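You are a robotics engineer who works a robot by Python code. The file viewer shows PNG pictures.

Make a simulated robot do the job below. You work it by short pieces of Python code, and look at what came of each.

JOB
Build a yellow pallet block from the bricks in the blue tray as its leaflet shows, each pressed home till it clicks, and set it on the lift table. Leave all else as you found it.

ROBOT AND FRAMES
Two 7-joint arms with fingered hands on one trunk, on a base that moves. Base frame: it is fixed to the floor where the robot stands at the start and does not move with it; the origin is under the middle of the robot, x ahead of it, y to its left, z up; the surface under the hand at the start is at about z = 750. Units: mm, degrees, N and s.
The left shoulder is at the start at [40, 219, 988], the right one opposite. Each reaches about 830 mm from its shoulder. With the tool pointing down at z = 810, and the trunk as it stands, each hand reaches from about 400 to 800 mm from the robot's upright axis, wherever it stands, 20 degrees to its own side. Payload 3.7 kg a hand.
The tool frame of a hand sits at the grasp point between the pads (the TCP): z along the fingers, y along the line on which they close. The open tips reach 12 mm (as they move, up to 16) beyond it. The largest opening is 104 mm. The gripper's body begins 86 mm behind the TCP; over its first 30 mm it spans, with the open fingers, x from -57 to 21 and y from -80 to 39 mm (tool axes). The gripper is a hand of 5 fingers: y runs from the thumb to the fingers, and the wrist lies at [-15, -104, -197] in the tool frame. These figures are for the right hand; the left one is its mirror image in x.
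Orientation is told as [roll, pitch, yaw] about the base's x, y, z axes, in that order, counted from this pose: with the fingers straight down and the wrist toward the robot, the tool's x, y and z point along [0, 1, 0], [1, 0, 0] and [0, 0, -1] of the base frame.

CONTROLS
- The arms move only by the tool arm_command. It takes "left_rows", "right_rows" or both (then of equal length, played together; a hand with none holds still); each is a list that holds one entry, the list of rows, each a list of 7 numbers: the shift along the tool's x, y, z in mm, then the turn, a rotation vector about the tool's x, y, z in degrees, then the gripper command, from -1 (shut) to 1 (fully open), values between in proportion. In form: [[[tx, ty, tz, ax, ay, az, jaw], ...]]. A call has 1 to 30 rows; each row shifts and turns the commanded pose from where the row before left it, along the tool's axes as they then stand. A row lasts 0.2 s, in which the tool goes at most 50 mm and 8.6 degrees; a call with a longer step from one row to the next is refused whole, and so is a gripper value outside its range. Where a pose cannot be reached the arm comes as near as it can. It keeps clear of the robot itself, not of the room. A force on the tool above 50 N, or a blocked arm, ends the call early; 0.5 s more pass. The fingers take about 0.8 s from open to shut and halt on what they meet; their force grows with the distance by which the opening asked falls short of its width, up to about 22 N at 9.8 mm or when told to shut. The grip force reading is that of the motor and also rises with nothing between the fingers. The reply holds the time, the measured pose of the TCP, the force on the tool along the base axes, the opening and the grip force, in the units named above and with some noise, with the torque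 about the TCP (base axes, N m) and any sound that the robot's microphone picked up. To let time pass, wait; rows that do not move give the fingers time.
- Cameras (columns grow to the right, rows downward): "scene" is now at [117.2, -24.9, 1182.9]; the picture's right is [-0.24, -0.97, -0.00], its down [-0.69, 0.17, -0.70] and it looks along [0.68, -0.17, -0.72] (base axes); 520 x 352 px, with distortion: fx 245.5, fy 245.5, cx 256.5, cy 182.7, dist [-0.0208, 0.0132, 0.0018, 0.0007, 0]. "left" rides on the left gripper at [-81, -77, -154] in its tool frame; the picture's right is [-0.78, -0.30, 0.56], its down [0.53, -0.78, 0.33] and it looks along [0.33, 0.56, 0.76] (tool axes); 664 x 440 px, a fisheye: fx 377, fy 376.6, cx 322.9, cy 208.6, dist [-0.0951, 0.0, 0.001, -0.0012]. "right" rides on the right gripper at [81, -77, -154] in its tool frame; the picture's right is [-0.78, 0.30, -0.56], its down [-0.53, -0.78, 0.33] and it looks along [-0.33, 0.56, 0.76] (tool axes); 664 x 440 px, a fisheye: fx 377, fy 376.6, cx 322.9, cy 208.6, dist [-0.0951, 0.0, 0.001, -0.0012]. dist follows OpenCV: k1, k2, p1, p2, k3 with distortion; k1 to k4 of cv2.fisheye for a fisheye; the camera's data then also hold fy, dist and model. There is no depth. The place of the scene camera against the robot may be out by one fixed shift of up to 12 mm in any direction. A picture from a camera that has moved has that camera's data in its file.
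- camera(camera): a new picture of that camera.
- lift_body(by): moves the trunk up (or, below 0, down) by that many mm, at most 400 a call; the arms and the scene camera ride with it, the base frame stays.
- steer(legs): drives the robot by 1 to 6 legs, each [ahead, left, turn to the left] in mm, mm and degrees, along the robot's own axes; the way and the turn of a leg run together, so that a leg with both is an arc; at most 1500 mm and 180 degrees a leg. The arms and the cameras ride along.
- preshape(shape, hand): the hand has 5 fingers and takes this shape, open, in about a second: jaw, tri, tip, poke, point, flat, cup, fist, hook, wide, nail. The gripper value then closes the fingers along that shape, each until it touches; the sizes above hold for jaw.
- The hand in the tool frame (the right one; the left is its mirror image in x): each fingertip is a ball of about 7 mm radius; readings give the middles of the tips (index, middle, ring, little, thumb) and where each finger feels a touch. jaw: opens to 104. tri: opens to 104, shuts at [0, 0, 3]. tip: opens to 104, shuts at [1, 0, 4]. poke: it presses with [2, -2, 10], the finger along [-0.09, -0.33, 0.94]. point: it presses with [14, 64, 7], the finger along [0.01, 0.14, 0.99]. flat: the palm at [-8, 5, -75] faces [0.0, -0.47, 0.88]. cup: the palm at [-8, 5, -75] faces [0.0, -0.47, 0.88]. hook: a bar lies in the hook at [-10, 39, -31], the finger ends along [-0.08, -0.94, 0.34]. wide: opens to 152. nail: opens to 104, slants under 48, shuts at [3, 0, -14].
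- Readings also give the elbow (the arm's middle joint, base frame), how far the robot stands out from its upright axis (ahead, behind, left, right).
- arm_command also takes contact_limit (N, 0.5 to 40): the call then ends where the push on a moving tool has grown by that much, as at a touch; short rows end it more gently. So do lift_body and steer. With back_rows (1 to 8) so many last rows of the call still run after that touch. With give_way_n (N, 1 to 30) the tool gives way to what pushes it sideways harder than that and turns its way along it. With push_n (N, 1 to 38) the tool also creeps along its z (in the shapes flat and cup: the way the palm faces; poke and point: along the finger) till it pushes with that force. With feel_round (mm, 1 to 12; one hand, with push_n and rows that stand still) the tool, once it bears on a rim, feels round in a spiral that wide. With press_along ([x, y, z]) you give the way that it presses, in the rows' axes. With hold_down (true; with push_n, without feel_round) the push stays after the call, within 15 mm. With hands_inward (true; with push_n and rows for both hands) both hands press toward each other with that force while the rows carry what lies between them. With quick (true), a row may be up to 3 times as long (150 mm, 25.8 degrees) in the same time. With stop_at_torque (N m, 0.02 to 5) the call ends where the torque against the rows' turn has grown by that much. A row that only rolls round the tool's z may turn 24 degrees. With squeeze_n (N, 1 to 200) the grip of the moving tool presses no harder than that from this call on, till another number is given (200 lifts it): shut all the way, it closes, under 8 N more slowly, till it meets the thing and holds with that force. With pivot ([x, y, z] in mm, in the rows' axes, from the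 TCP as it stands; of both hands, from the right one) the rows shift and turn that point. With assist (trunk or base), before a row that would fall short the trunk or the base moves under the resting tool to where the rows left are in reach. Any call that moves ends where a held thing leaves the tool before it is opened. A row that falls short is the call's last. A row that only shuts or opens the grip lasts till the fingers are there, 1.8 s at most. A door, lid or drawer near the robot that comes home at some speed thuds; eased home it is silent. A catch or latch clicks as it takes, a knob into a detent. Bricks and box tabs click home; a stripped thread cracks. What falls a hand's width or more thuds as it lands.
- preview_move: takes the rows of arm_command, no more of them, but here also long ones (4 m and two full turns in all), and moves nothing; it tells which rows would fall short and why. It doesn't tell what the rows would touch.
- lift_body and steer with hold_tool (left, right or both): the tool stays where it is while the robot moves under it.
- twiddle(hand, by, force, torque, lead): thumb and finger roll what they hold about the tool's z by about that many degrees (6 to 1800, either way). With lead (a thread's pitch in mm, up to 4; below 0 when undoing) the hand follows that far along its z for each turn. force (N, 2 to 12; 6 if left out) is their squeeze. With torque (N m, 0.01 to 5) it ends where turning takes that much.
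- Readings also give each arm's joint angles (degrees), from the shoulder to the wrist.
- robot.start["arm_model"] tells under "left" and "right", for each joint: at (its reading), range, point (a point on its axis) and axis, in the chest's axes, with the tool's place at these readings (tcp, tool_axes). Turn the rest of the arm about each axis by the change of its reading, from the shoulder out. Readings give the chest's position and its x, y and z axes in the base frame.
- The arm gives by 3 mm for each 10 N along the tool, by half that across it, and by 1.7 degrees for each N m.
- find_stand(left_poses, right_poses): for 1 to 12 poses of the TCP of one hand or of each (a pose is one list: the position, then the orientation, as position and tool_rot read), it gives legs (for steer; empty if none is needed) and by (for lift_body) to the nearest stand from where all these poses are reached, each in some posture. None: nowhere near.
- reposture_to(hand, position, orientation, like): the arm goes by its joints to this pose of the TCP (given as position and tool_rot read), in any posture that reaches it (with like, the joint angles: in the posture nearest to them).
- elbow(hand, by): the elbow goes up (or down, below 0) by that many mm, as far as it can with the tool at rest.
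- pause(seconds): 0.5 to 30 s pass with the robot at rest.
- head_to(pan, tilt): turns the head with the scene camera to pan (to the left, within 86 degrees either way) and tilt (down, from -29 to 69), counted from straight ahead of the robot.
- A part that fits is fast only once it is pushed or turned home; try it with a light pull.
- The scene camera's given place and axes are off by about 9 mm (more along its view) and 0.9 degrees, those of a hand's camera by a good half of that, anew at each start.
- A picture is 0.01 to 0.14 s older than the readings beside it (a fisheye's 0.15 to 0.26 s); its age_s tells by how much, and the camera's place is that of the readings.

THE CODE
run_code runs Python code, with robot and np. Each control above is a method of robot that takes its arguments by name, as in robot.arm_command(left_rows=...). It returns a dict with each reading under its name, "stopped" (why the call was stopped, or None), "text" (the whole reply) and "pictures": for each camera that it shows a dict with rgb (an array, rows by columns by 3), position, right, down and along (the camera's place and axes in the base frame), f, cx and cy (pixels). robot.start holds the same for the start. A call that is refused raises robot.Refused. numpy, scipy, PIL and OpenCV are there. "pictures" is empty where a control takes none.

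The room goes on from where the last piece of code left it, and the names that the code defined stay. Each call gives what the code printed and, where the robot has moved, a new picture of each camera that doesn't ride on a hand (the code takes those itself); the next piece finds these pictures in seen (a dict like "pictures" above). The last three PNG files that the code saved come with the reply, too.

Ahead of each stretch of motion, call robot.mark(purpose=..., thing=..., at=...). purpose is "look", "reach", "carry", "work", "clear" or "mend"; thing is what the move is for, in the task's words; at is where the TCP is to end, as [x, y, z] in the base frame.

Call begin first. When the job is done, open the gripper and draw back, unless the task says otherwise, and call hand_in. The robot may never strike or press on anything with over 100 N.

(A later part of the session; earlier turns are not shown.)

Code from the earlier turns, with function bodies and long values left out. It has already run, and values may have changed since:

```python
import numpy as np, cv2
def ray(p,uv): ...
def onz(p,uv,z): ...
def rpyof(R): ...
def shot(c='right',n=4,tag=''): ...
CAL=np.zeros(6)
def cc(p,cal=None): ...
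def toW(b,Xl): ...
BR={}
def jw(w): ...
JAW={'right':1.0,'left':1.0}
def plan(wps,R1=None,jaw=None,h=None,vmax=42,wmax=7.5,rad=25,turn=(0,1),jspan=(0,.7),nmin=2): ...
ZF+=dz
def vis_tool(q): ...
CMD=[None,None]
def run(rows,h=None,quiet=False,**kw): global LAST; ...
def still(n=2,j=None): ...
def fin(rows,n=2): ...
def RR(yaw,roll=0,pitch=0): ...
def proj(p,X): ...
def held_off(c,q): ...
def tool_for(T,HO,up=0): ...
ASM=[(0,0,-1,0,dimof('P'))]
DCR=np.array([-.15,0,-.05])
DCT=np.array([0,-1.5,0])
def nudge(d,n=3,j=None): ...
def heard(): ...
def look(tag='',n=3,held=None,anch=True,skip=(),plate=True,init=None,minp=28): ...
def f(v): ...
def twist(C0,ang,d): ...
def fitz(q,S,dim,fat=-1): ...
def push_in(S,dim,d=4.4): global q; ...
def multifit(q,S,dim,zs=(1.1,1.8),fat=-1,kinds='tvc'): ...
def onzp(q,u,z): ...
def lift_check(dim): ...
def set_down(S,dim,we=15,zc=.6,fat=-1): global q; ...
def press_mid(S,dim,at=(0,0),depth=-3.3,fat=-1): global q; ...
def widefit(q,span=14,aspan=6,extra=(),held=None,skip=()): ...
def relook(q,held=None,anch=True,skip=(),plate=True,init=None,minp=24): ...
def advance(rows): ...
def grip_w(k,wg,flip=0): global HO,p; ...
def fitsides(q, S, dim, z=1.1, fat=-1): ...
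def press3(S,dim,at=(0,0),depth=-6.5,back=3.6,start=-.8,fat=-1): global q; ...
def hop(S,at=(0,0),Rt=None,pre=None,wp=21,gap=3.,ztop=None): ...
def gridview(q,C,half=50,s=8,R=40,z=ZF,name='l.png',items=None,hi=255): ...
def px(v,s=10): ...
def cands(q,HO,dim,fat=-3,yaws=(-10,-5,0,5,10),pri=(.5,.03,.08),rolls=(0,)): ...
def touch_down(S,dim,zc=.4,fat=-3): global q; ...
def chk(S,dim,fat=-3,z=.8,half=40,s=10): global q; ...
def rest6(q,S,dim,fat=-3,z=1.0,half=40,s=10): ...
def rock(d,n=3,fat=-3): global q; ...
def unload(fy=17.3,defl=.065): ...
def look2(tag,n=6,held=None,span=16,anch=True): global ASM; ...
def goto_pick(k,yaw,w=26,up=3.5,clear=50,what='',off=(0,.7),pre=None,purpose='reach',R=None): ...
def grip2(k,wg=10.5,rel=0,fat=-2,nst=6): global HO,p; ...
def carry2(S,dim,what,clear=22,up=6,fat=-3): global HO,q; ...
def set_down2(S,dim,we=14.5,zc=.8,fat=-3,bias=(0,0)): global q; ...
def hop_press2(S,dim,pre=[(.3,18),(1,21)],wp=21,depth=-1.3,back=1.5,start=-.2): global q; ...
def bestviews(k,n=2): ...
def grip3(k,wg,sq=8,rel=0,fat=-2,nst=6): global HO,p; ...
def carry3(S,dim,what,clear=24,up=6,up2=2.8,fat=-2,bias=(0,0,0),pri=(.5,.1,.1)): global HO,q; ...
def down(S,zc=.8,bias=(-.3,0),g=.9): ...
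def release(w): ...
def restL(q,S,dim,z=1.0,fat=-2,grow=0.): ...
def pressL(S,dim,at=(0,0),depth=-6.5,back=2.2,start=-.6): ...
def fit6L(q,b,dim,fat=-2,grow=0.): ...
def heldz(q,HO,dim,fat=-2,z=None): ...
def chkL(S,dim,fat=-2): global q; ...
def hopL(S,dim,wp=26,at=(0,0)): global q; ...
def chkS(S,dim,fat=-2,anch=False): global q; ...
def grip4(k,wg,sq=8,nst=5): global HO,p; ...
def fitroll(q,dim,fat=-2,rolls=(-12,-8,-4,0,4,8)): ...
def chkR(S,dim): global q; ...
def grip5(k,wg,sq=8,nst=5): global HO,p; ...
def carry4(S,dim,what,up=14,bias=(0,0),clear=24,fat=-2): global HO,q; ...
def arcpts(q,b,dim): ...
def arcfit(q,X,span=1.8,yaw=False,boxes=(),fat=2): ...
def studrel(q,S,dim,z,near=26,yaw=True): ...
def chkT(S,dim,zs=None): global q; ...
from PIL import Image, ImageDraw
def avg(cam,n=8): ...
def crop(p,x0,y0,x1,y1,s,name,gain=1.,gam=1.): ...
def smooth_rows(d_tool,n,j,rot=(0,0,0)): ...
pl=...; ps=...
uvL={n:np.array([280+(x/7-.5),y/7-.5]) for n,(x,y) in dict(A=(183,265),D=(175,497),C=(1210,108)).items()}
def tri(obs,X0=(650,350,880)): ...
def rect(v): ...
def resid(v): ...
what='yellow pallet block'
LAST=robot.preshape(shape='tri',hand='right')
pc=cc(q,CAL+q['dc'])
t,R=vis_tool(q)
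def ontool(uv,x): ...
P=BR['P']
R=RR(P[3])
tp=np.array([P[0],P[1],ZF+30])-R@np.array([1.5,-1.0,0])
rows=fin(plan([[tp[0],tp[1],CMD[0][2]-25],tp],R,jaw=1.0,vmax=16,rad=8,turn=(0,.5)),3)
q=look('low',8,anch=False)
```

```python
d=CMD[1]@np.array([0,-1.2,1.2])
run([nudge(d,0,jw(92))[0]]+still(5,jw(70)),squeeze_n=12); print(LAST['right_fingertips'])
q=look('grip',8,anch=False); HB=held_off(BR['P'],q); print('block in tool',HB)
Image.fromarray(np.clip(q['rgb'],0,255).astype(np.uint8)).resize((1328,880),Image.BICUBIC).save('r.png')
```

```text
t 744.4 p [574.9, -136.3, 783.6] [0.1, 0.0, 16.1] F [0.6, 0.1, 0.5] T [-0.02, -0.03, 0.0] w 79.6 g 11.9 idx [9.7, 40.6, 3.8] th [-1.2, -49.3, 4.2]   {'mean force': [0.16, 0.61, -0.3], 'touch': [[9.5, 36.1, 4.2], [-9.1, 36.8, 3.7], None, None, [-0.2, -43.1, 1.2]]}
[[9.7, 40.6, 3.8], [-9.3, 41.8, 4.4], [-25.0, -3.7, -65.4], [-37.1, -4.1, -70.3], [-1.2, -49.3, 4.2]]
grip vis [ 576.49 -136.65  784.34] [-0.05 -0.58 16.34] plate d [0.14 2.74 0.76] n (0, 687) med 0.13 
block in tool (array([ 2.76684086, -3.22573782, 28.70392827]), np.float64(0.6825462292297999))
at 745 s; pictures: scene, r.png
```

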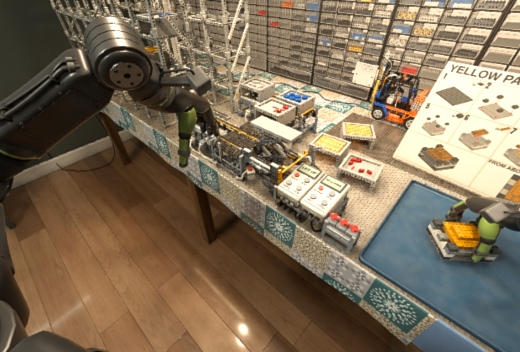

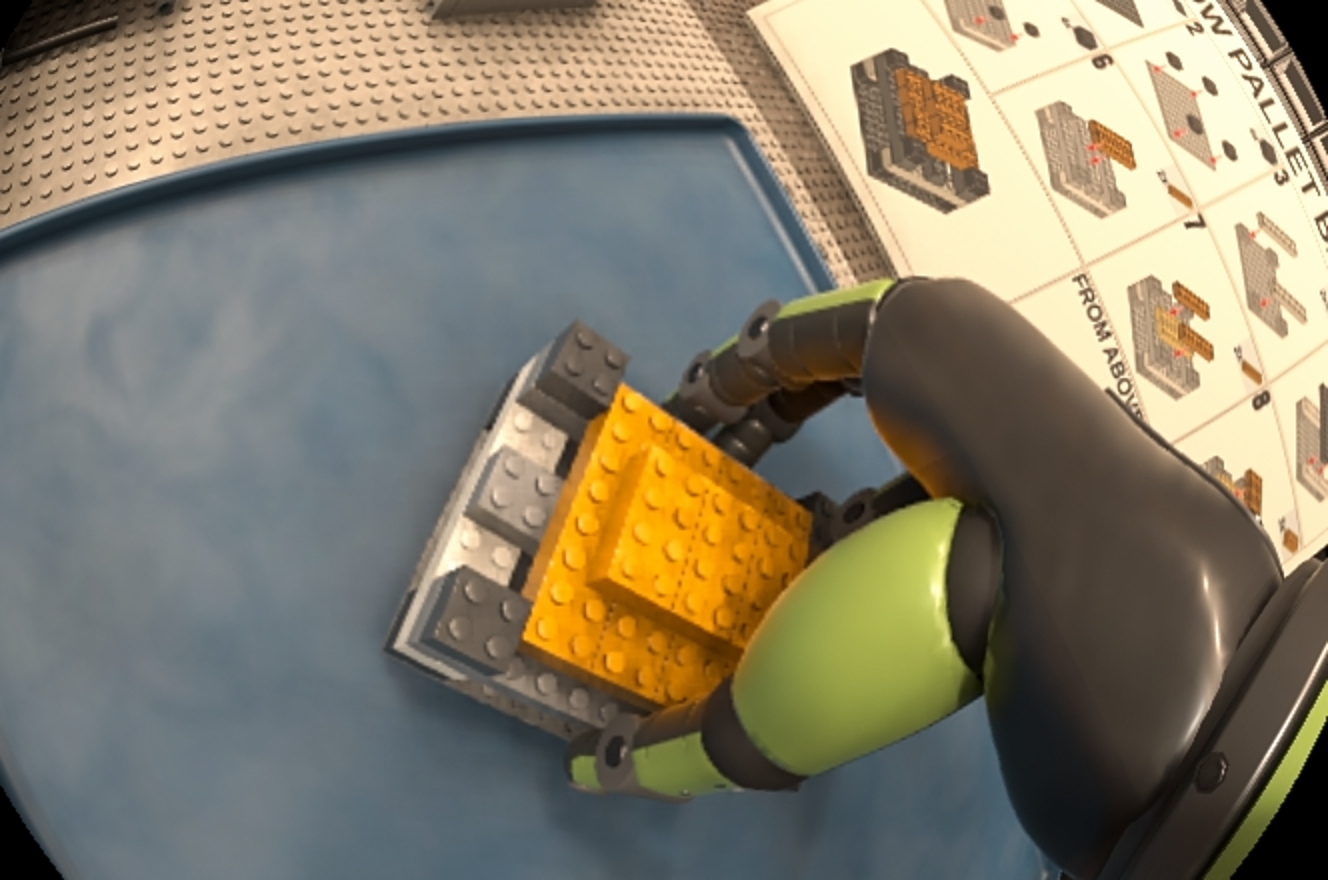

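```python
print('rack posts',onz(ps,np.array([[179,130],[164,126],[145,118]]),750).round(0),'table leg',onz(ps,np.array([210,241]),0).round(0),'thing at left',onz(ps,np.array([8,222]),0).round(0))
robot.mark(purpose='carry',thing=what,at=[626,324,975])
run([nudge([0,0,2],0)[0],nudge([0,0,5],0)[0],nudge([0,0,8],0)[0]]+still(1),quiet=True)
t=LAST.get('right_touch'); print('lift g',LAST['right_gripper_force'],'w',LAST['right_gripper_width'],t,LAST['stopped'],LAST['right_contact_force'])
if (not LAST['stopped']) and t and t[0] and t[1] and t[4]:
    c0=CMD[0].copy()
    rows=fin(plan([c0+[0,0,90],[585,-100,1030]],RR(-20.6),vmax=30,wmax=5,rad=50,turn=(.15,.95)),2)
    tx=robot.preview_move(right_rows=[rows])['text']; print(tx)
    if tx.startswith('every row is in reach'):
        run(rows); print(LAST['right_elbow'],LAST['left_position'],LAST['chest position'])
        p=avg('right',4); crop(p,0,0,664,440,2,'r.png')
```

```text
rack posts [[817. 775. 750.]
 [821. 851. 750.]
 [848. 971. 750.]] table leg [827. 749.   0.] thing at left [ 465. 2039.    0.]
lift g 11.6 w 79.5 [[8.7, 36.1, 4.2], [-8.8, 37.2, 3.6], None, None, [0.2, -43.0, 0.9]] None [0.2, 0.0, -1.3]
every row is in reach
right fingertips at the last pose, as now bent (base frame): [[628.0, -102.0, 1025.0], [623.0, -120.0, 1025.0], [574.0, -118.0, 1094.0], [569.0, -129.0, 1099.0], [540.0, -80.0, 1025.0]]
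t 748.7 p [586.0, -94.9, 1028.6] [0.2, -0.1, -20.5] F [-0.6, 0.7, -0.2] T [-0.02, 0.01, 0.02] w 79.3 g 12.3 idx [9.7, 40.6, 3.8] th [-1.2, -49.3, 4.2]   {'mean force': [-0.04, -0.14, -0.38], 'touch': [[8.6, 36.1, 3.7], [-8.3, 37.2, 4.0], None, None, [-0.3, -43.3, 0.7]]}
[314.6, -270.8, 1084.1] [469.8, 428.7, 952.3] [22.0, 131.3, 1036.3]
at 749 s; pictures: scene, r.png
```

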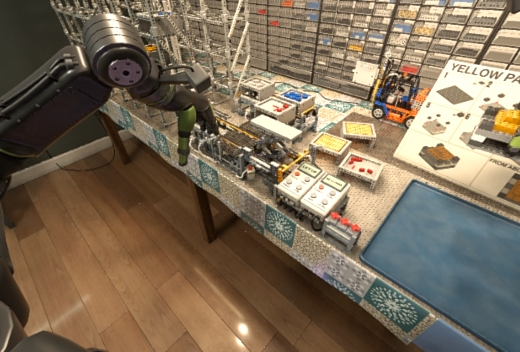

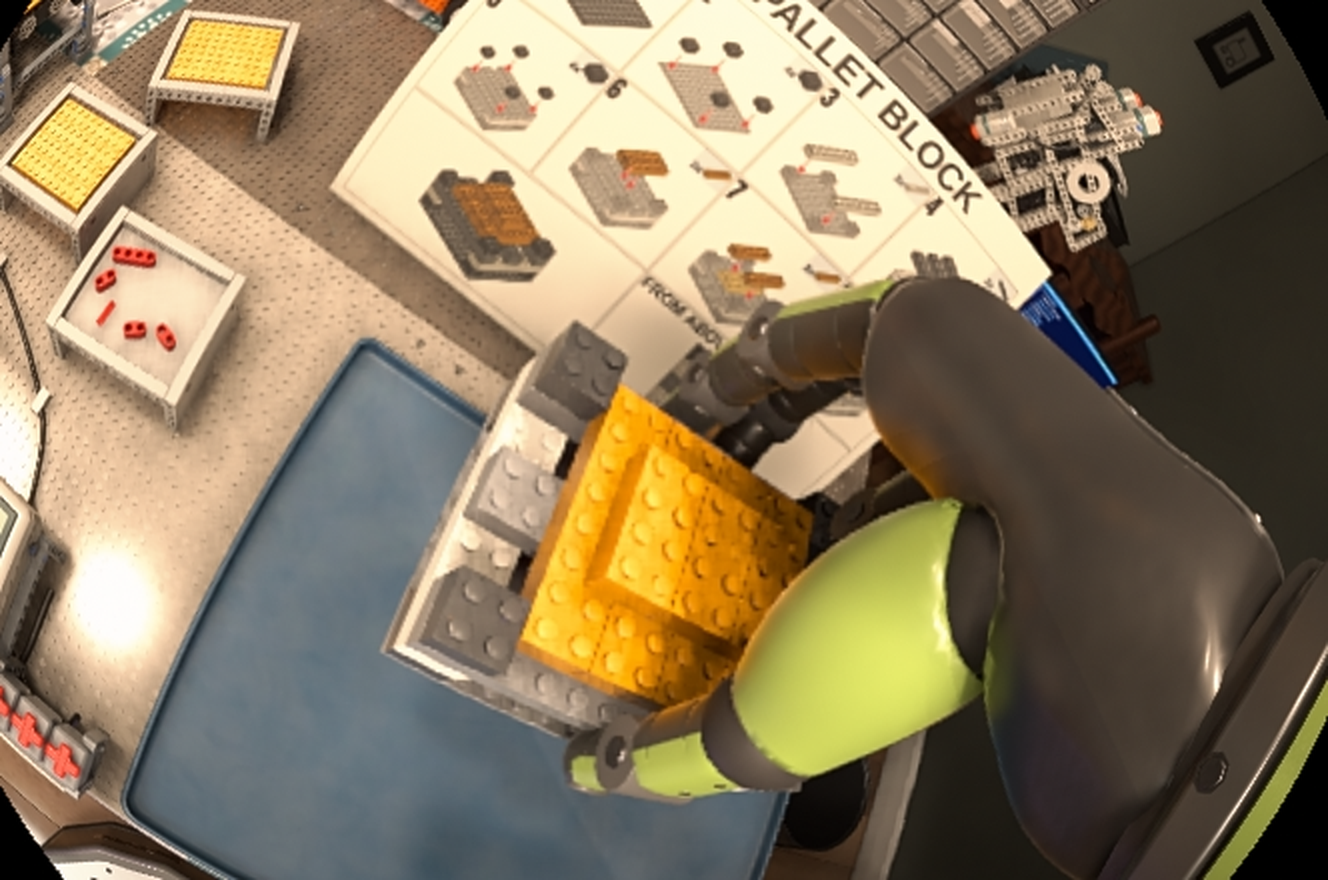

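```python
robot.mark(purpose='carry',thing=what,at=[626,324,975])
LAST=robot.steer(legs=[[20,345,0]]); print(LAST['stopped'],LAST['robot x, y, heading'],LAST['right_position'],LAST['right_tool_rot'],LAST['left_position'],LAST.get('right_touch'),LAST['right_gripper_force'],heard())
r=robot.head_to(pan=-12,tilt=42)
p=avg('right',8); crop(p,0,0,664,440,2,'r.png'); ps=avg('scene'); crop(ps,160,60,400,220,6,'s.png',gam=1.1)
```

```text
None [42.0, 474.3, -0.4] [604.7, 244.2, 1027.8] [0.2, -0.1, -20.8] [493.0, 767.2, 954.0] [[9.4, 35.8, 3.9], [-8.9, 35.8, 4.0], None, None, [-0.3, -42.3, 0.7]] 12.0 []
at 764 s; pictures: scene, r.png, s.png
```

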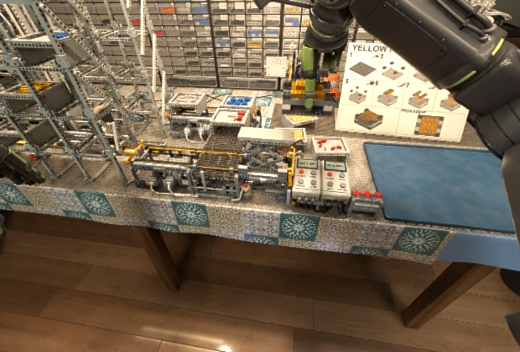

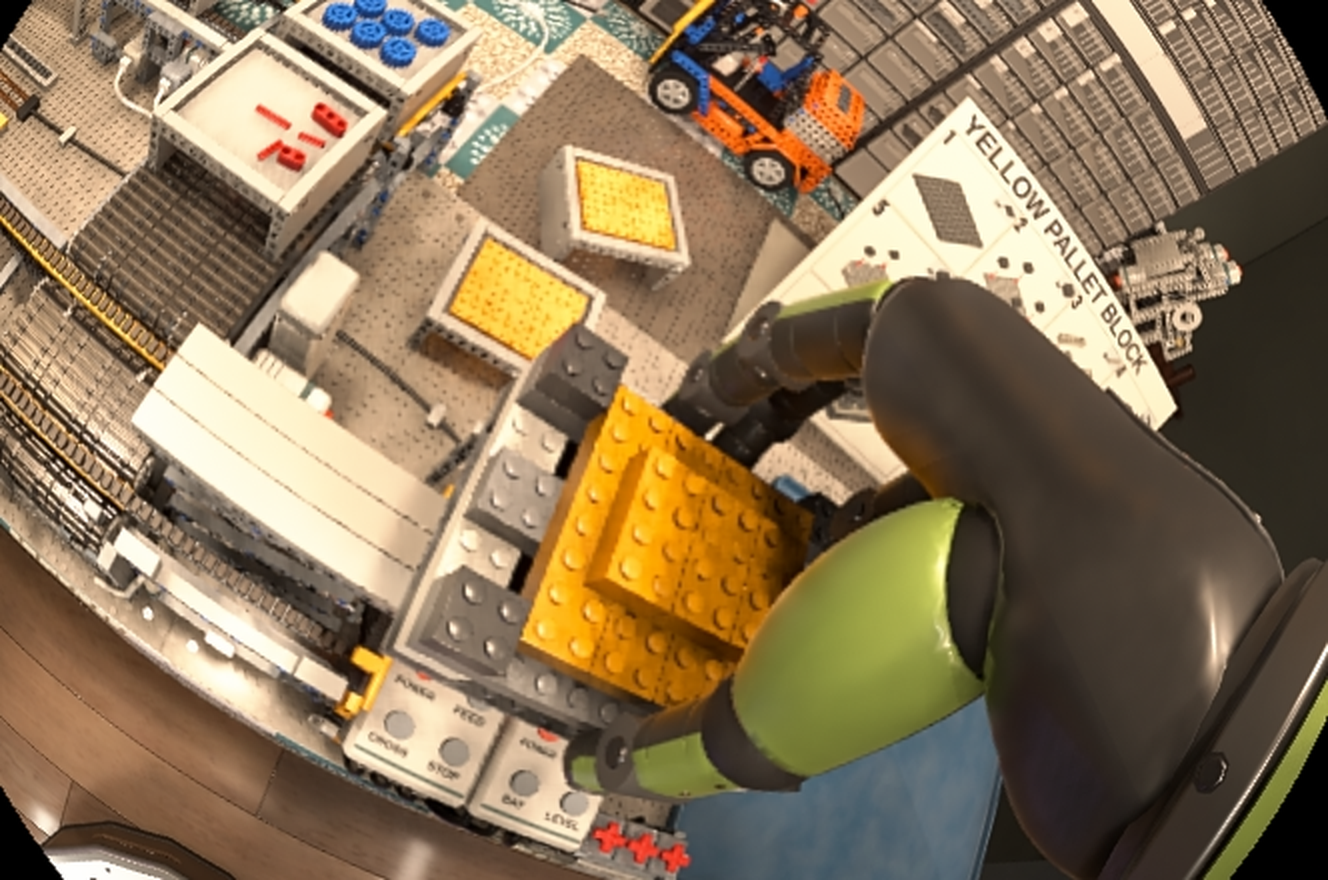

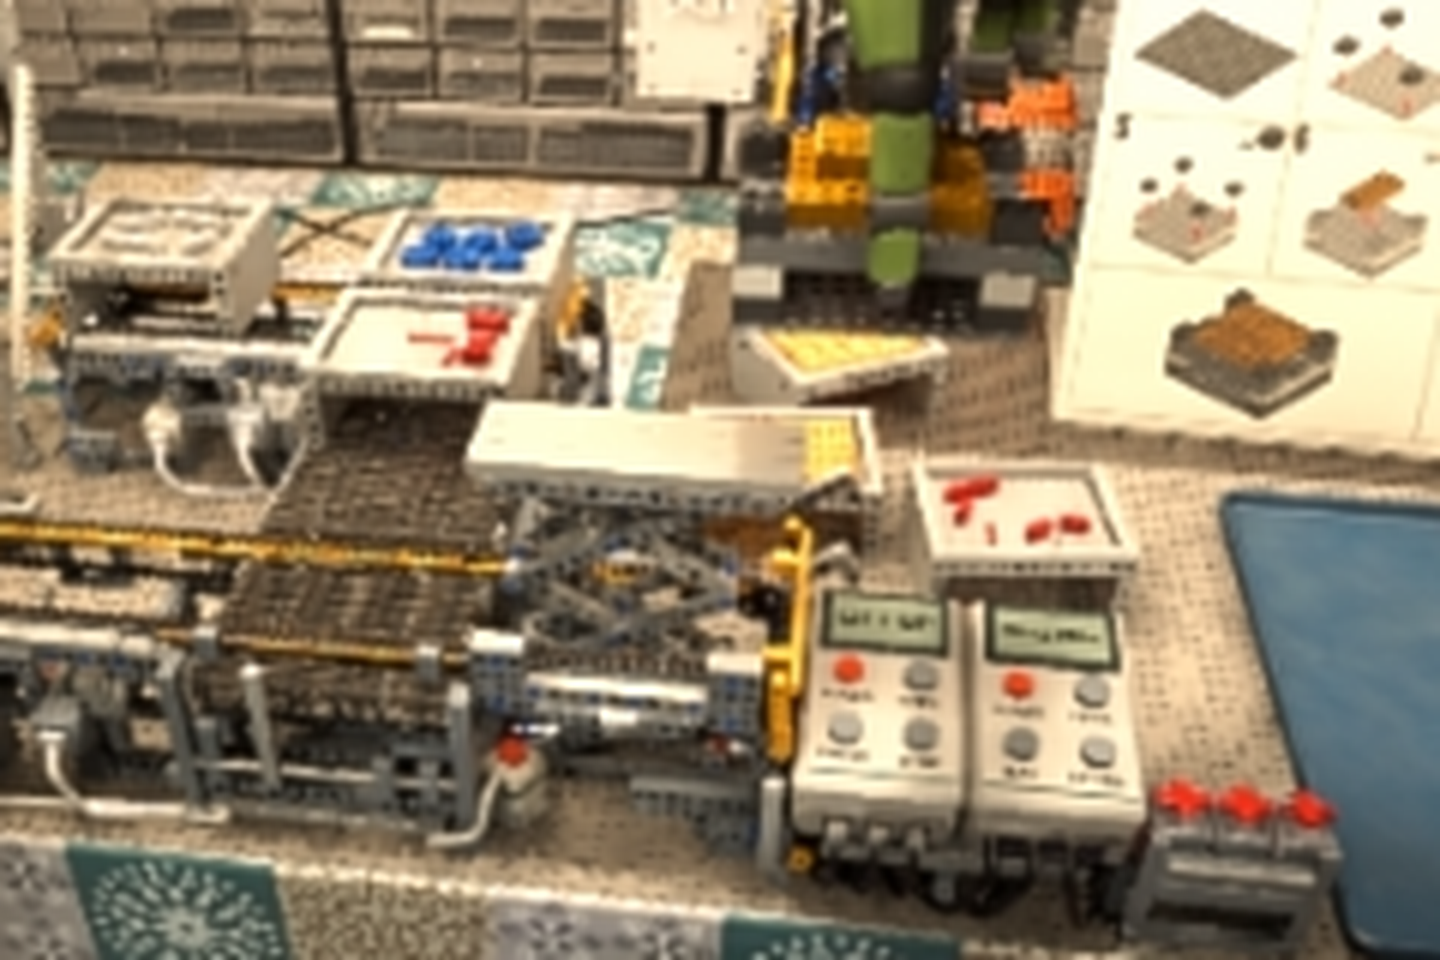

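```python
crop(p,55,150,235,320,7,'r.png',gam=1.6)
print(CAL,DCR,DCT)
```

```text
[ 0.13416443 -0.10604552  0.11462348 -2.63646597  1.5219827  11.18875954] [-0.15  0.   -0.05] [ 0.  -1.5  0. ]
at 764 s; pictures: r.png
```

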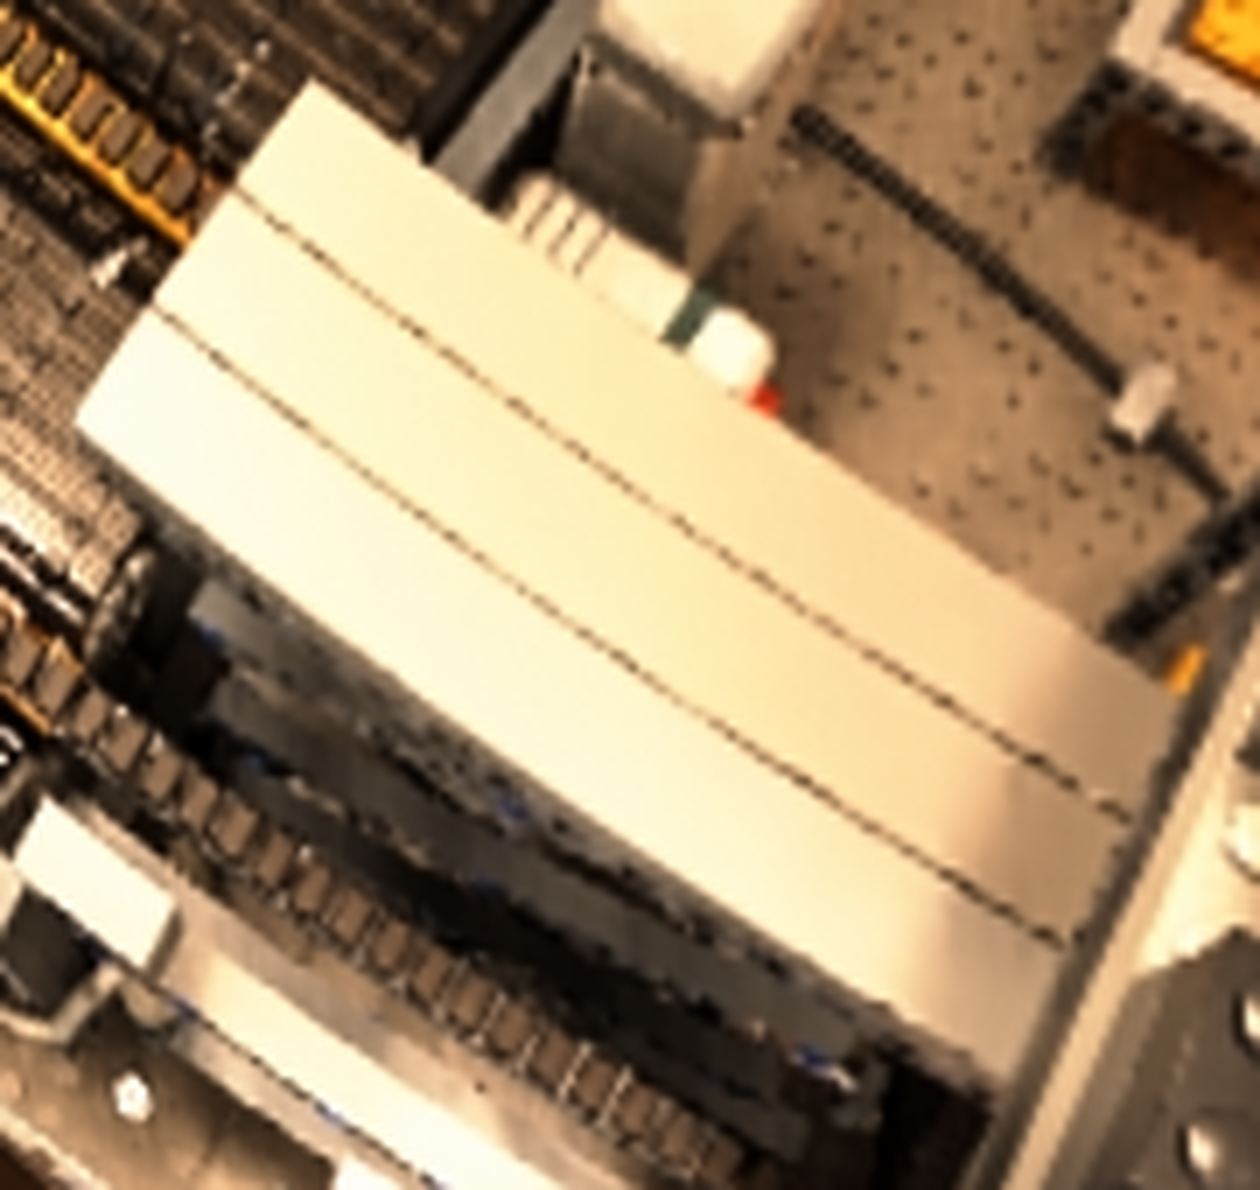

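```python
pc=cc(p,CAL+np.r_[DCR,DCT])
U=lambda x,y: np.array([55+x/7-.5,150+y/7-.5])
cA,cD=U(312,77),U(76,420); s1,s2=U(234,188),U(153,303)
lines={24:[U(470,197),U(850,467),U(1100,640)],8:[U(515,403),U(815,613),U(1125,820)],-8:[U(450,540),U(800,780),U(1062,945)],-24:[U(280,580),U(600,825),U(870,1003),U(990,1085)]}
for z in (930,935,940,945,950,955):
    A_,D_=onz(pc,cA,z),onz(pc,cD,z); L={k_:onz(pc,np.array(v),z) for k_,v in lines.items()}
    dr=L[8][-1]-onz(pc,s1,z); dr2=L[-8][-1]-onz(pc,s2,z); an=np.degrees(np.arctan2((dr+dr2)[1],(dr+dr2)[0]))+90
    a=np.array([np.cos(np.radians(an)),np.sin(np.radians(an)),0])
    print(z,A_.round(1),D_.round(1),'an %.1f'%an,{k_:((v-D_)@a).round(1) for k_,v in L.items()},((A_-D_)@a).round(1))
# triangulate with the earlier left-hand picture
for n,u in (('A',cA),('D',cD)):
    X_,f_=tri([(pl,uvL[n]),(pc,u)]); print(n,X_.round(1),f_.round(1))
print(pc['position'],LAST['right_position'])
```

```text
930 [684.7 370.5 930. ] [643.5 386.4 930. ] an -21.9 {24: array([44.3, 44.7, 44.3]), 8: array([29.5, 29.7, 29.3]), -8: array([14.1, 14.5, 14.6]), -24: array([ 0.4, -0.6, -0.8, -1.5])} 44.2
935 [682.3 369.9 935. ] [641.9 385.6 935. ] an -21.9 {24: array([43.4, 43.8, 43.3]), 8: array([28.9, 29.1, 28.7]), -8: array([13.8, 14.2, 14.3]), -24: array([ 0.4, -0.6, -0.8, -1.5])} 43.3
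940 [679.9 369.4 940. ] [640.3 384.7 940. ] an -21.9 {24: array([42.5, 42.8, 42.4]), 8: array([28.3, 28.5, 28.1]), -8: array([13.5, 13.9, 14. ]), -24: array([ 0.4, -0.6, -0.7, -1.5])} 42.4
945 [677.4 368.8 945. ] [638.7 383.8 945. ] an -21.9 {24: array([41.6, 41.9, 41.5]), 8: array([27.7, 27.9, 27.5]), -8: array([13.2, 13.6, 13.7]), -24: array([ 0.3, -0.6, -0.7, -1.5])} 41.5
950 [675.  368.2 950. ] [637.2 382.9 950. ] an -21.9 {24: array([40.7, 41. , 40.6]), 8: array([27.1, 27.3, 26.9]), -8: array([12.9, 13.3, 13.4]), -24: array([ 0.3, -0.6, -0.7, -1.4])} 40.6
955 [672.5 367.7 955. ] [635.6 382.  955. ] an -21.9 {24: array([39.8, 40.1, 39.7]), 8: array([26.5, 26.7, 26.3]), -8: array([12.6, 13. , 13.1]), -24: array([ 0.3, -0.6, -0.7, -1.4])} 39.6
A [681.9 372.2 935.9] [ 2.7 -2.1 -2.9 -0.8]
D [641.8 388.2 934.7] [ 2.8 -1.9 -3.2 -0.6]
[ 566.65858476  343.41130297 1172.29551145] [604.7, 244.2, 1027.8]
at 764 s; pictures: none, as the robot has not moved
```

```python
UL=lambda x,y: np.array([280+x/7-.5,y/7-.5])
for z in (912,925,935,945):
    A_,D_,C_=[onz(pl,uvL[n],z) for n in 'ADC']; dr=(D_-C_); L=np.linalg.norm(dr); dr/=L; a=np.array([dr[1],-dr[0],0])
    print(z,A_.round(1),D_.round(1),C_.round(1),'L %.1f W %.1f an %.1f'%(L,(A_-D_)@a,np.degrees(np.arctan2(a[1],a[0]))))
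    # holes on the beam below the near edge: intersect with the vertical plane through that edge (set in by 4 mm)
    hs=[UL(*h) for h in [(345,497),(525,420),(650,370),(778,322),(843,298),(905,278),(970,255),(1100,210),(1170,187)]]
    out=[]
    for u in hs:
        d=ray(pl,u); s=((D_+a*2-pl['position'])@a)/(d@a); X_=pl['position']+d*s; out.append(((D_-X_)@dr,X_[2]))
    print('   ',np.array(out).T.round(1))
crop(ps,225,120,310,150,16,'s.png',gam=1.5)
```

```text
912 [722.1 379.7 912. ] [674.9 397.2 912. ] [619.7 263.9 912. ] L 144.2 W 50.3 an -22.5
    [[ 17.4  45.   63.2  81.3  90.3  98.7 107.6 125.4 134.9]
 [898.2 898.9 899.1 899.3 899.4 899.2 899.4 899.9 900.1]]
925 [700.2 377.3 925. ] [656.1 393.7 925. ] [604.6 269.3 925. ] L 134.6 W 47.0 an -22.5
    [[ 16.1  41.9  59.   75.8  84.3  92.1 100.4 117.  125.9]
 [912.  912.6 912.9 913.  913.1 912.9 913.1 913.6 913.8]]
935 [683.3 375.5 935. ] [641.7 390.9 935. ] [593.  273.4 935. ] L 127.2 W 44.4 an -22.5
    [[ 15.2  39.6  55.7  71.6  79.6  87.   94.9 110.5 118.9]
 [922.7 923.2 923.5 923.6 923.7 923.5 923.7 924.1 924.3]]
945 [666.4 373.7 945. ] [627.2 388.2 945. ] [581.3 277.5 945. ] L 119.8 W 41.8 an -22.5
    [[ 14.2  37.2  52.4  67.4  74.9  81.9  89.3 104.1 112. ]
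 [933.3 933.8 934.  934.1 934.3 934.1 934.2 934.6 934.8]]
at 764 s; pictures: s.png
```

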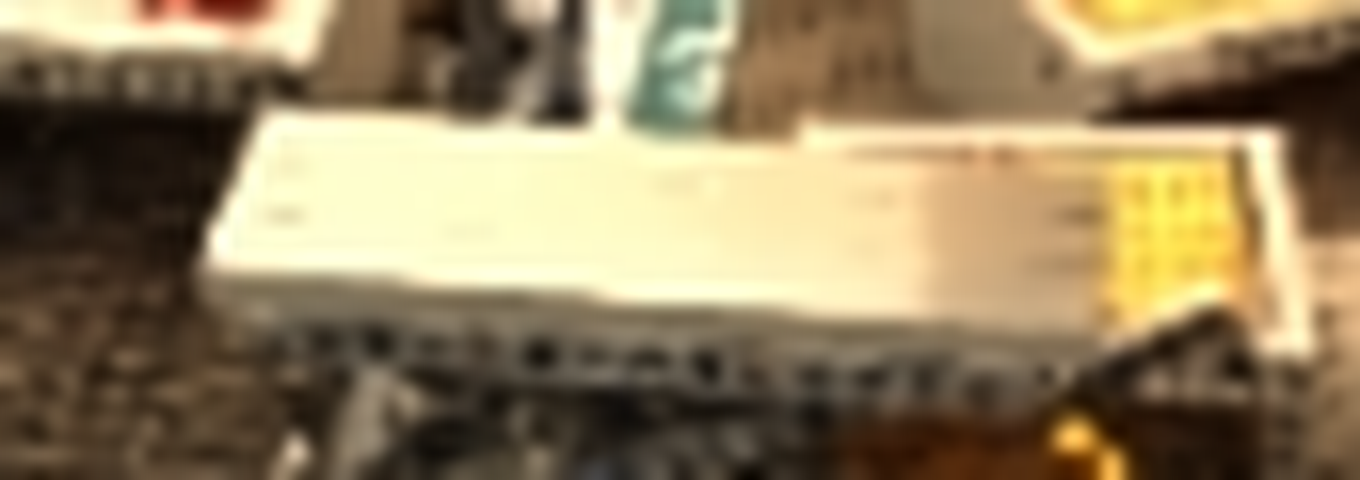

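```python
p['tp']=np.array(LAST['right_position']); p['tr']=np.array(LAST['right_tool_rot']); p['dc']=np.r_[DCR,DCT]
t,R=vis_tool(p); print(t,rpyof(R))
CMD[0]=t.copy(); CMD[1]=RR(-20.9)
LT=np.array([638.1,318.4,935,-22.0])
tp,Rt=tool_for(LT,HB,15); print(tp,rpyof(Rt))
robot.mark(purpose='carry',thing=what,at=[round(x) for x in tp-[0,0,15]])
rows=fin(plan([[tp[0],tp[1],tp[2]+28],tp],Rt,vmax=18,rad=18,turn=(0,.6)),3)
tx=robot.preview_move(right_rows=[rows])['text']; print(tx)
if tx.startswith('every row is in reach'):
    run(rows)
    p2=shot(n=8,tag='lt'); p2['dc']=np.r_[DCR,DCT]; crop(p2,0,0,664,440,2,'r.png'); crop(p2,130,170,290,330,7,'r2.png',gam=1.4)
    ps=avg('scene'); crop(ps,215,80,325,160,13,'s.png',gam=1.2)
```

```text
[ 603.38555853  240.87504324 1028.29140353] [  0.01290381   0.22433044 -20.75675806]
[640.00928208 314.60323364 978.70392827] [  0.           0.         -22.68254623]
every row is in reach
right fingertips at the last pose, as now bent (base frame): [[684.0, 311.0, 975.0], [677.0, 294.0, 975.0], [629.0, 296.0, 1044.0], [623.0, 286.0, 1049.0], [597.0, 336.0, 975.0]]
t 766.8 p [640.5, 317.7, 979.1] [0.0, -0.1, -22.5] F [0.3, 0.5, -0.7] T [0.0, -0.02, -0.01] w 79.2 g 12.0 idx [9.7, 40.6, 3.8] th [-1.2, -49.3, 4.2]   {'mean force': [-0.05, -0.18, -0.66], 'touch': [[8.7, 35.9, 3.9], [-9.1, 36.2, 4.1], None, None, [0.1, -43.2, 0.9]]}
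at 769 s; pictures: scene, r.png, r2.png, s.png
```

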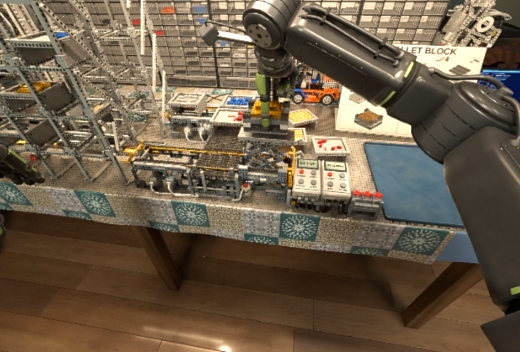

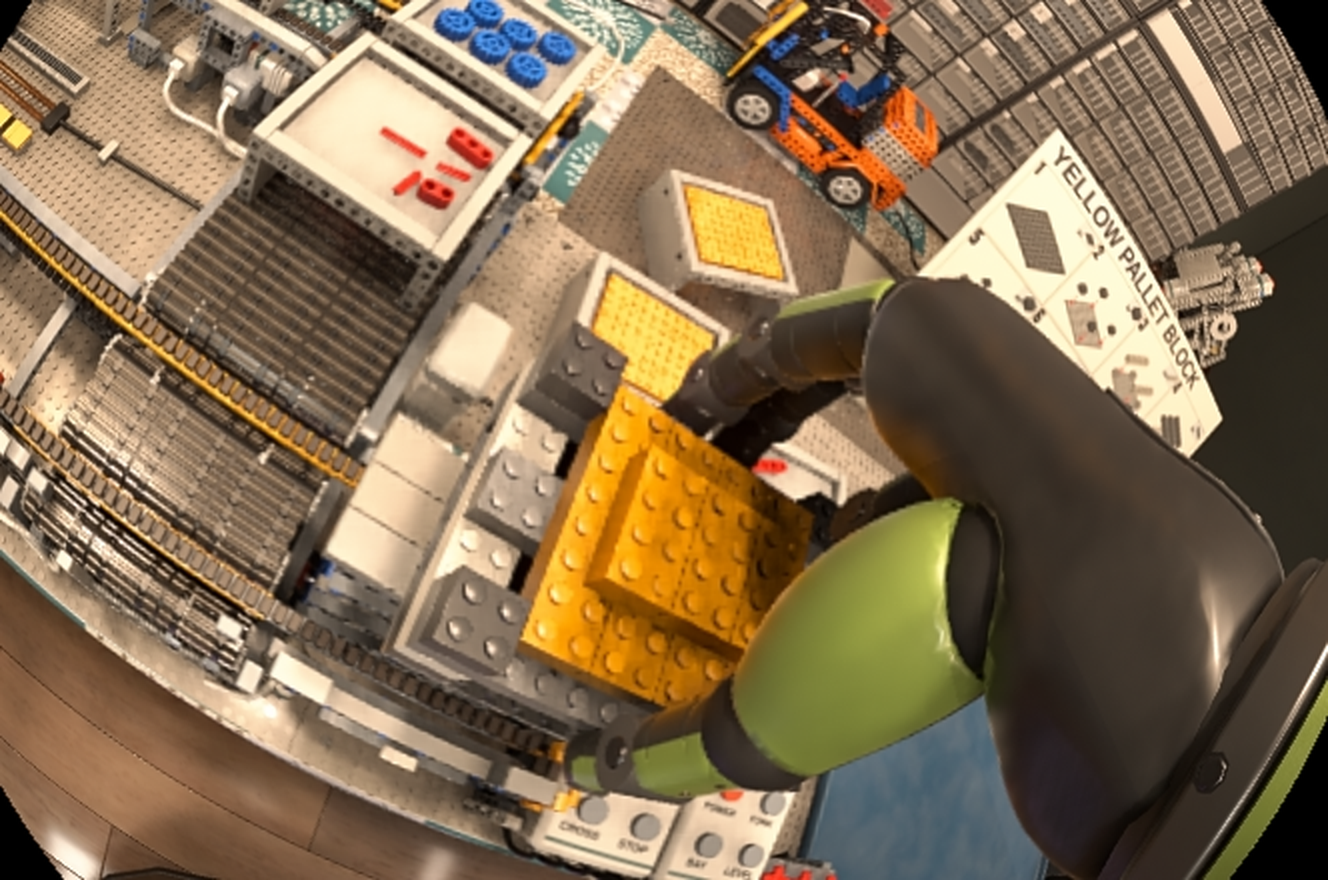

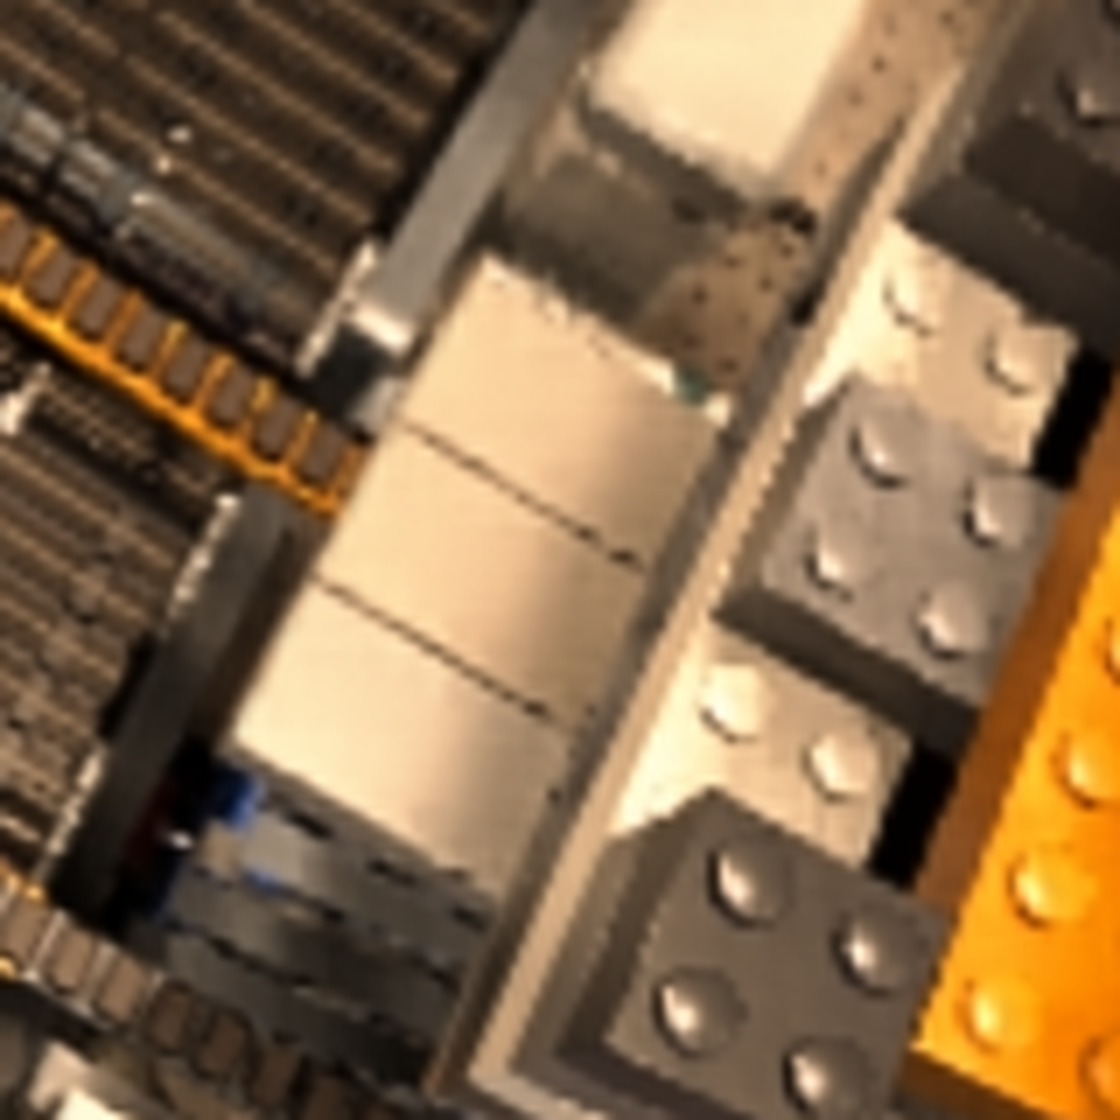

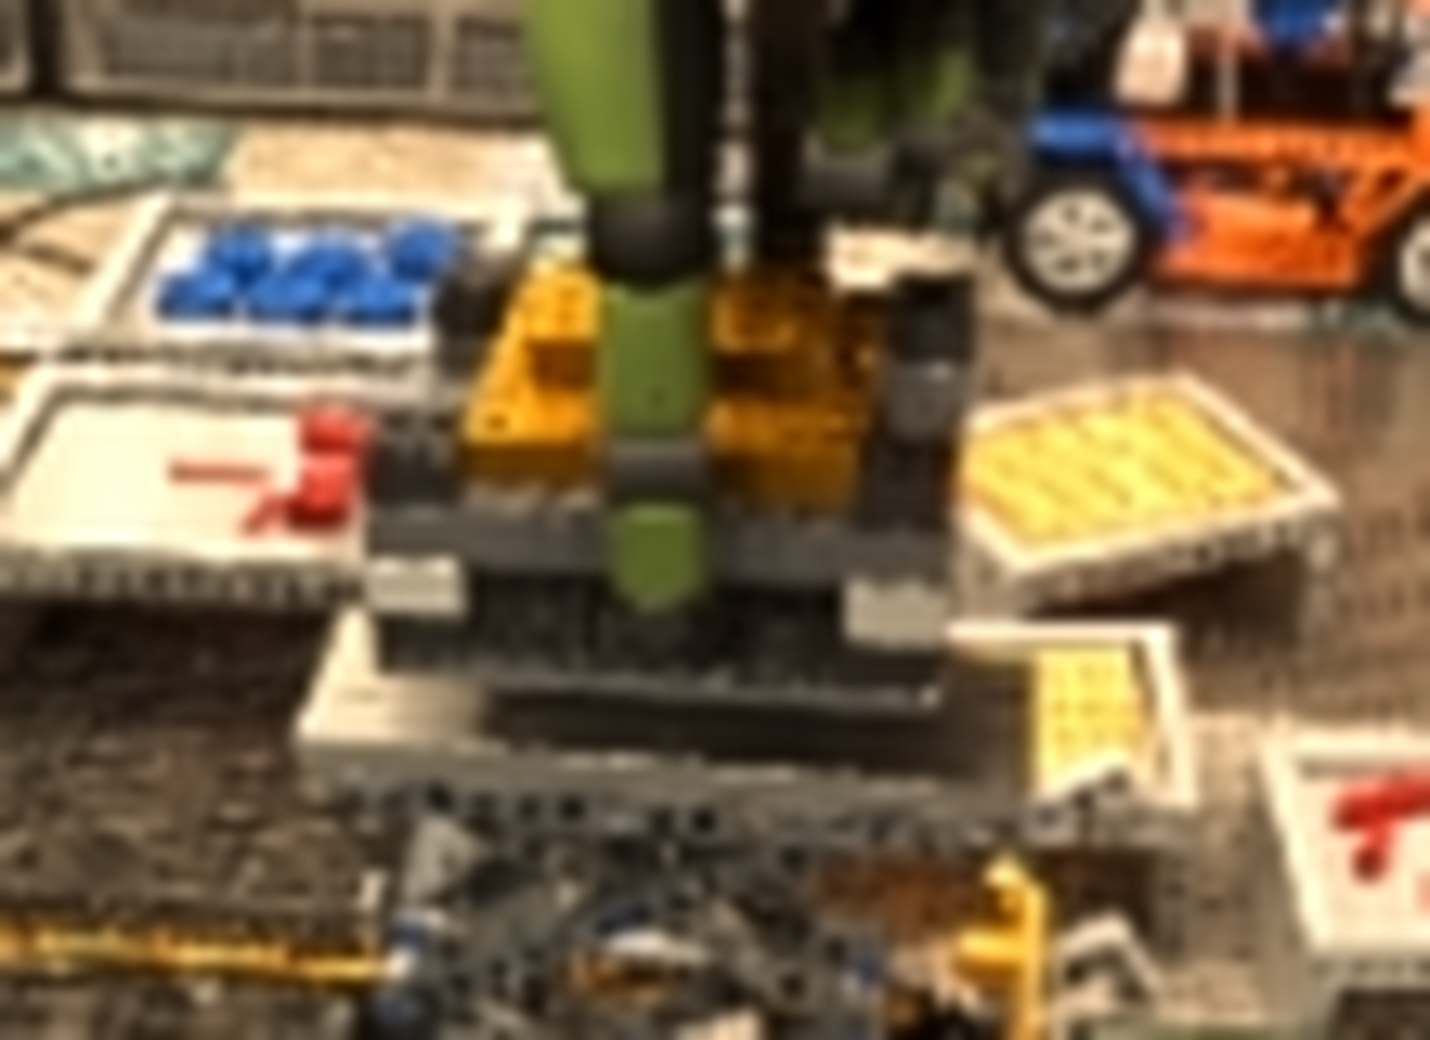

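```python
pc2=cc(p2,CAL+p2['dc']); U2=lambda x,y: np.array([130+x/7-.5,170+y/7-.5])
pts=[(cA,U2(485,257)),(s1,U2(400,421)),(s2,U2(313,577)),(cD,U2(232,737))]
Xs=[]
for u1,u2 in pts:
    X_,f_=tri([(pc,u1),(pc2,u2)]); Xs.append(X_); print(X_.round(1),f_.round(1))
Xs=np.array(Xs); zt=Xs[:,2].mean()
t2,R2=vis_tool(p2); blk=t2+R2@HB[0]; print('block bottom',blk.round(1),rpyof(R2).round(1))
for z in (zt,935):
    E=np.array([onz(pc2,u2,z) for u1,u2 in pts]); a_=np.array([np.cos(np.radians(-22)),np.sin(np.radians(-22)),0]); b_=np.array([-a_[1],a_[0],0])
    ctr=E.mean(0)-64*b_; print('z %.1f'%z,'centre',ctr.round(1),'block off a,b,z',((blk-ctr)@np.array([a_,b_,[0,0,1]]).T).round(1))
```

```text
[689.4 371.  923. ] [ 0.7 -1.4 -0.5  1.2]
[674.5 376.5 922.1] [ 0.2 -0.3 -0.1  0.3]
[660.5 382.5 921. ] [ 0.1 -0.1 -0.   0.1]
[646.4 388.1 920.7] [-0.   0.1  0.  -0. ]
block bottom [637.5 319.2 951.7] [ -0.    0.1 -22.3]
z 921.7 centre [644.  320.1 921.7] block off a,b,z [-5.8 -3.2 30. ]
z 935.0 centre [639.9 322.7 935. ] block off a,b,z [-1.  -4.1 16.7]
at 769 s; pictures: none, as the robot has not moved
```

```python
US=lambda x,y: np.array([215+x/13-.5,80+y/13-.5])
Bp=np.r_[blk,-22.3+HB[1]]
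ref=[((-39.9,47.9,0),US(376,672)),((-39.9,-47.9,0),US(938,707)),((-39.9,47.9,22.4),US(367,558)),((-39.9,-47.9,22.4),US(950,590)),((-39.9,32,12.8),US(467,612)),((-39.9,-32,12.8),US(848,636)),((-31.9,31.9,41.6),US(467,442))]
e=np.array([u-proj(ps,toW(Bp,np.array(x,float))[None])[0] for x,u in ref]); print(e.round(2)); sh=e.mean(0)
for name,us,u2 in (('D',US(300,739),pts[3][1]),('A',US(350,600),pts[0][1])):
    X_,f_=tri([(ps,us-sh),(pc2,u2)]); print(name,X_.round(1),f_.round(1))
for z in (915,922,929):
    D_=onz(ps,US(300,739)-sh,z); C_=onz(ps,US(1035,787)-sh,z); print(z,D_.round(1),C_.round(1),np.linalg.norm(D_-C_).round(1),'block rel near edge mid',((blk-(D_+C_)/2)@np.array([a_,b_,[0,0,1]]).T).round(1))
```

```text
[[-2.18 -7.67]
 [-3.14 -8.9 ]
 [-2.58 -7.33]
 [-3.2  -8.7 ]
 [-2.33 -7.77]
 [-3.03 -8.51]
 [-2.92 -6.79]]
D [646.4 388.  920.7] [-0.6  0.1  0.2  0. ]
A [691.  370.3 921.2] [-0.3  0.1  0.1  0. ]
915 [655.3 385.4 915. ] [611.8 259.  915. ] 133.6 block rel near edge mid [ 4.7 -1.3 36.7]
922 [644.6 386.9 922. ] [602.1 263.2 922. ] 130.7 block rel near edge mid [15.3 -0.1 29.7]
929 [634.  388.4 929. ] [592.4 267.5 929. ] 127.8 block rel near edge mid [25.8  1.1 22.7]
at 769 s; pictures: none, as the robot has not moved
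```

```python
d=a_*5.9+b_*1.3; c0=CMD[0].copy()
robot.mark(purpose='carry',thing=what,at=[round(x) for x in c0+d+[0,0,-31]])
rows=plan([c0+d+[0,0,-12],c0+d+[0,0,-27]],CMD[1],vmax=5,rad=5)+[nudge([0,0,-1.0],0)[0] for i in range(9)]
z_before=LAST['right_position'][2]
run(rows,contact_limit=2.0); print(z_before-LAST['right_position'][2])
p3=shot(n=8,tag='lt'); p3['dc']=np.r_[DCR,DCT]; crop(p3,130,130,460,400,4,'r.png',gam=1.1)
ps=avg('scene'); crop(ps,215,80,325,160,13,'s.png',gam=1.2)
```

```text
t 771.7 p [648.3, 317.3, 953.3] [0.0, -0.2, -22.5] F [0.1, -0.4, 1.4] T [-0.02, -0.06, 0.0] w 80.0 g 11.7 idx [9.7, 40.6, 3.8] th [-1.2, -49.3, 4.2] STOP:stopped in row 12 (right hand): the force on the tool changed by as much as was asked; the commanded pose now lies on the row's line, as far along as the tool got ["stopped in row 12 (right hand): the force on the tool changed by as much as was asked; the commanded pose now lies on the row's line, as far along as the tool got"] {'touch': [[8.6, 36.1, 4.0], [-9.4, 35.8, 3.3], None, None, [0.5, -43.4, -1.1]]}
25.800000000000068
at 773 s; pictures: scene, r.png, s.png
```

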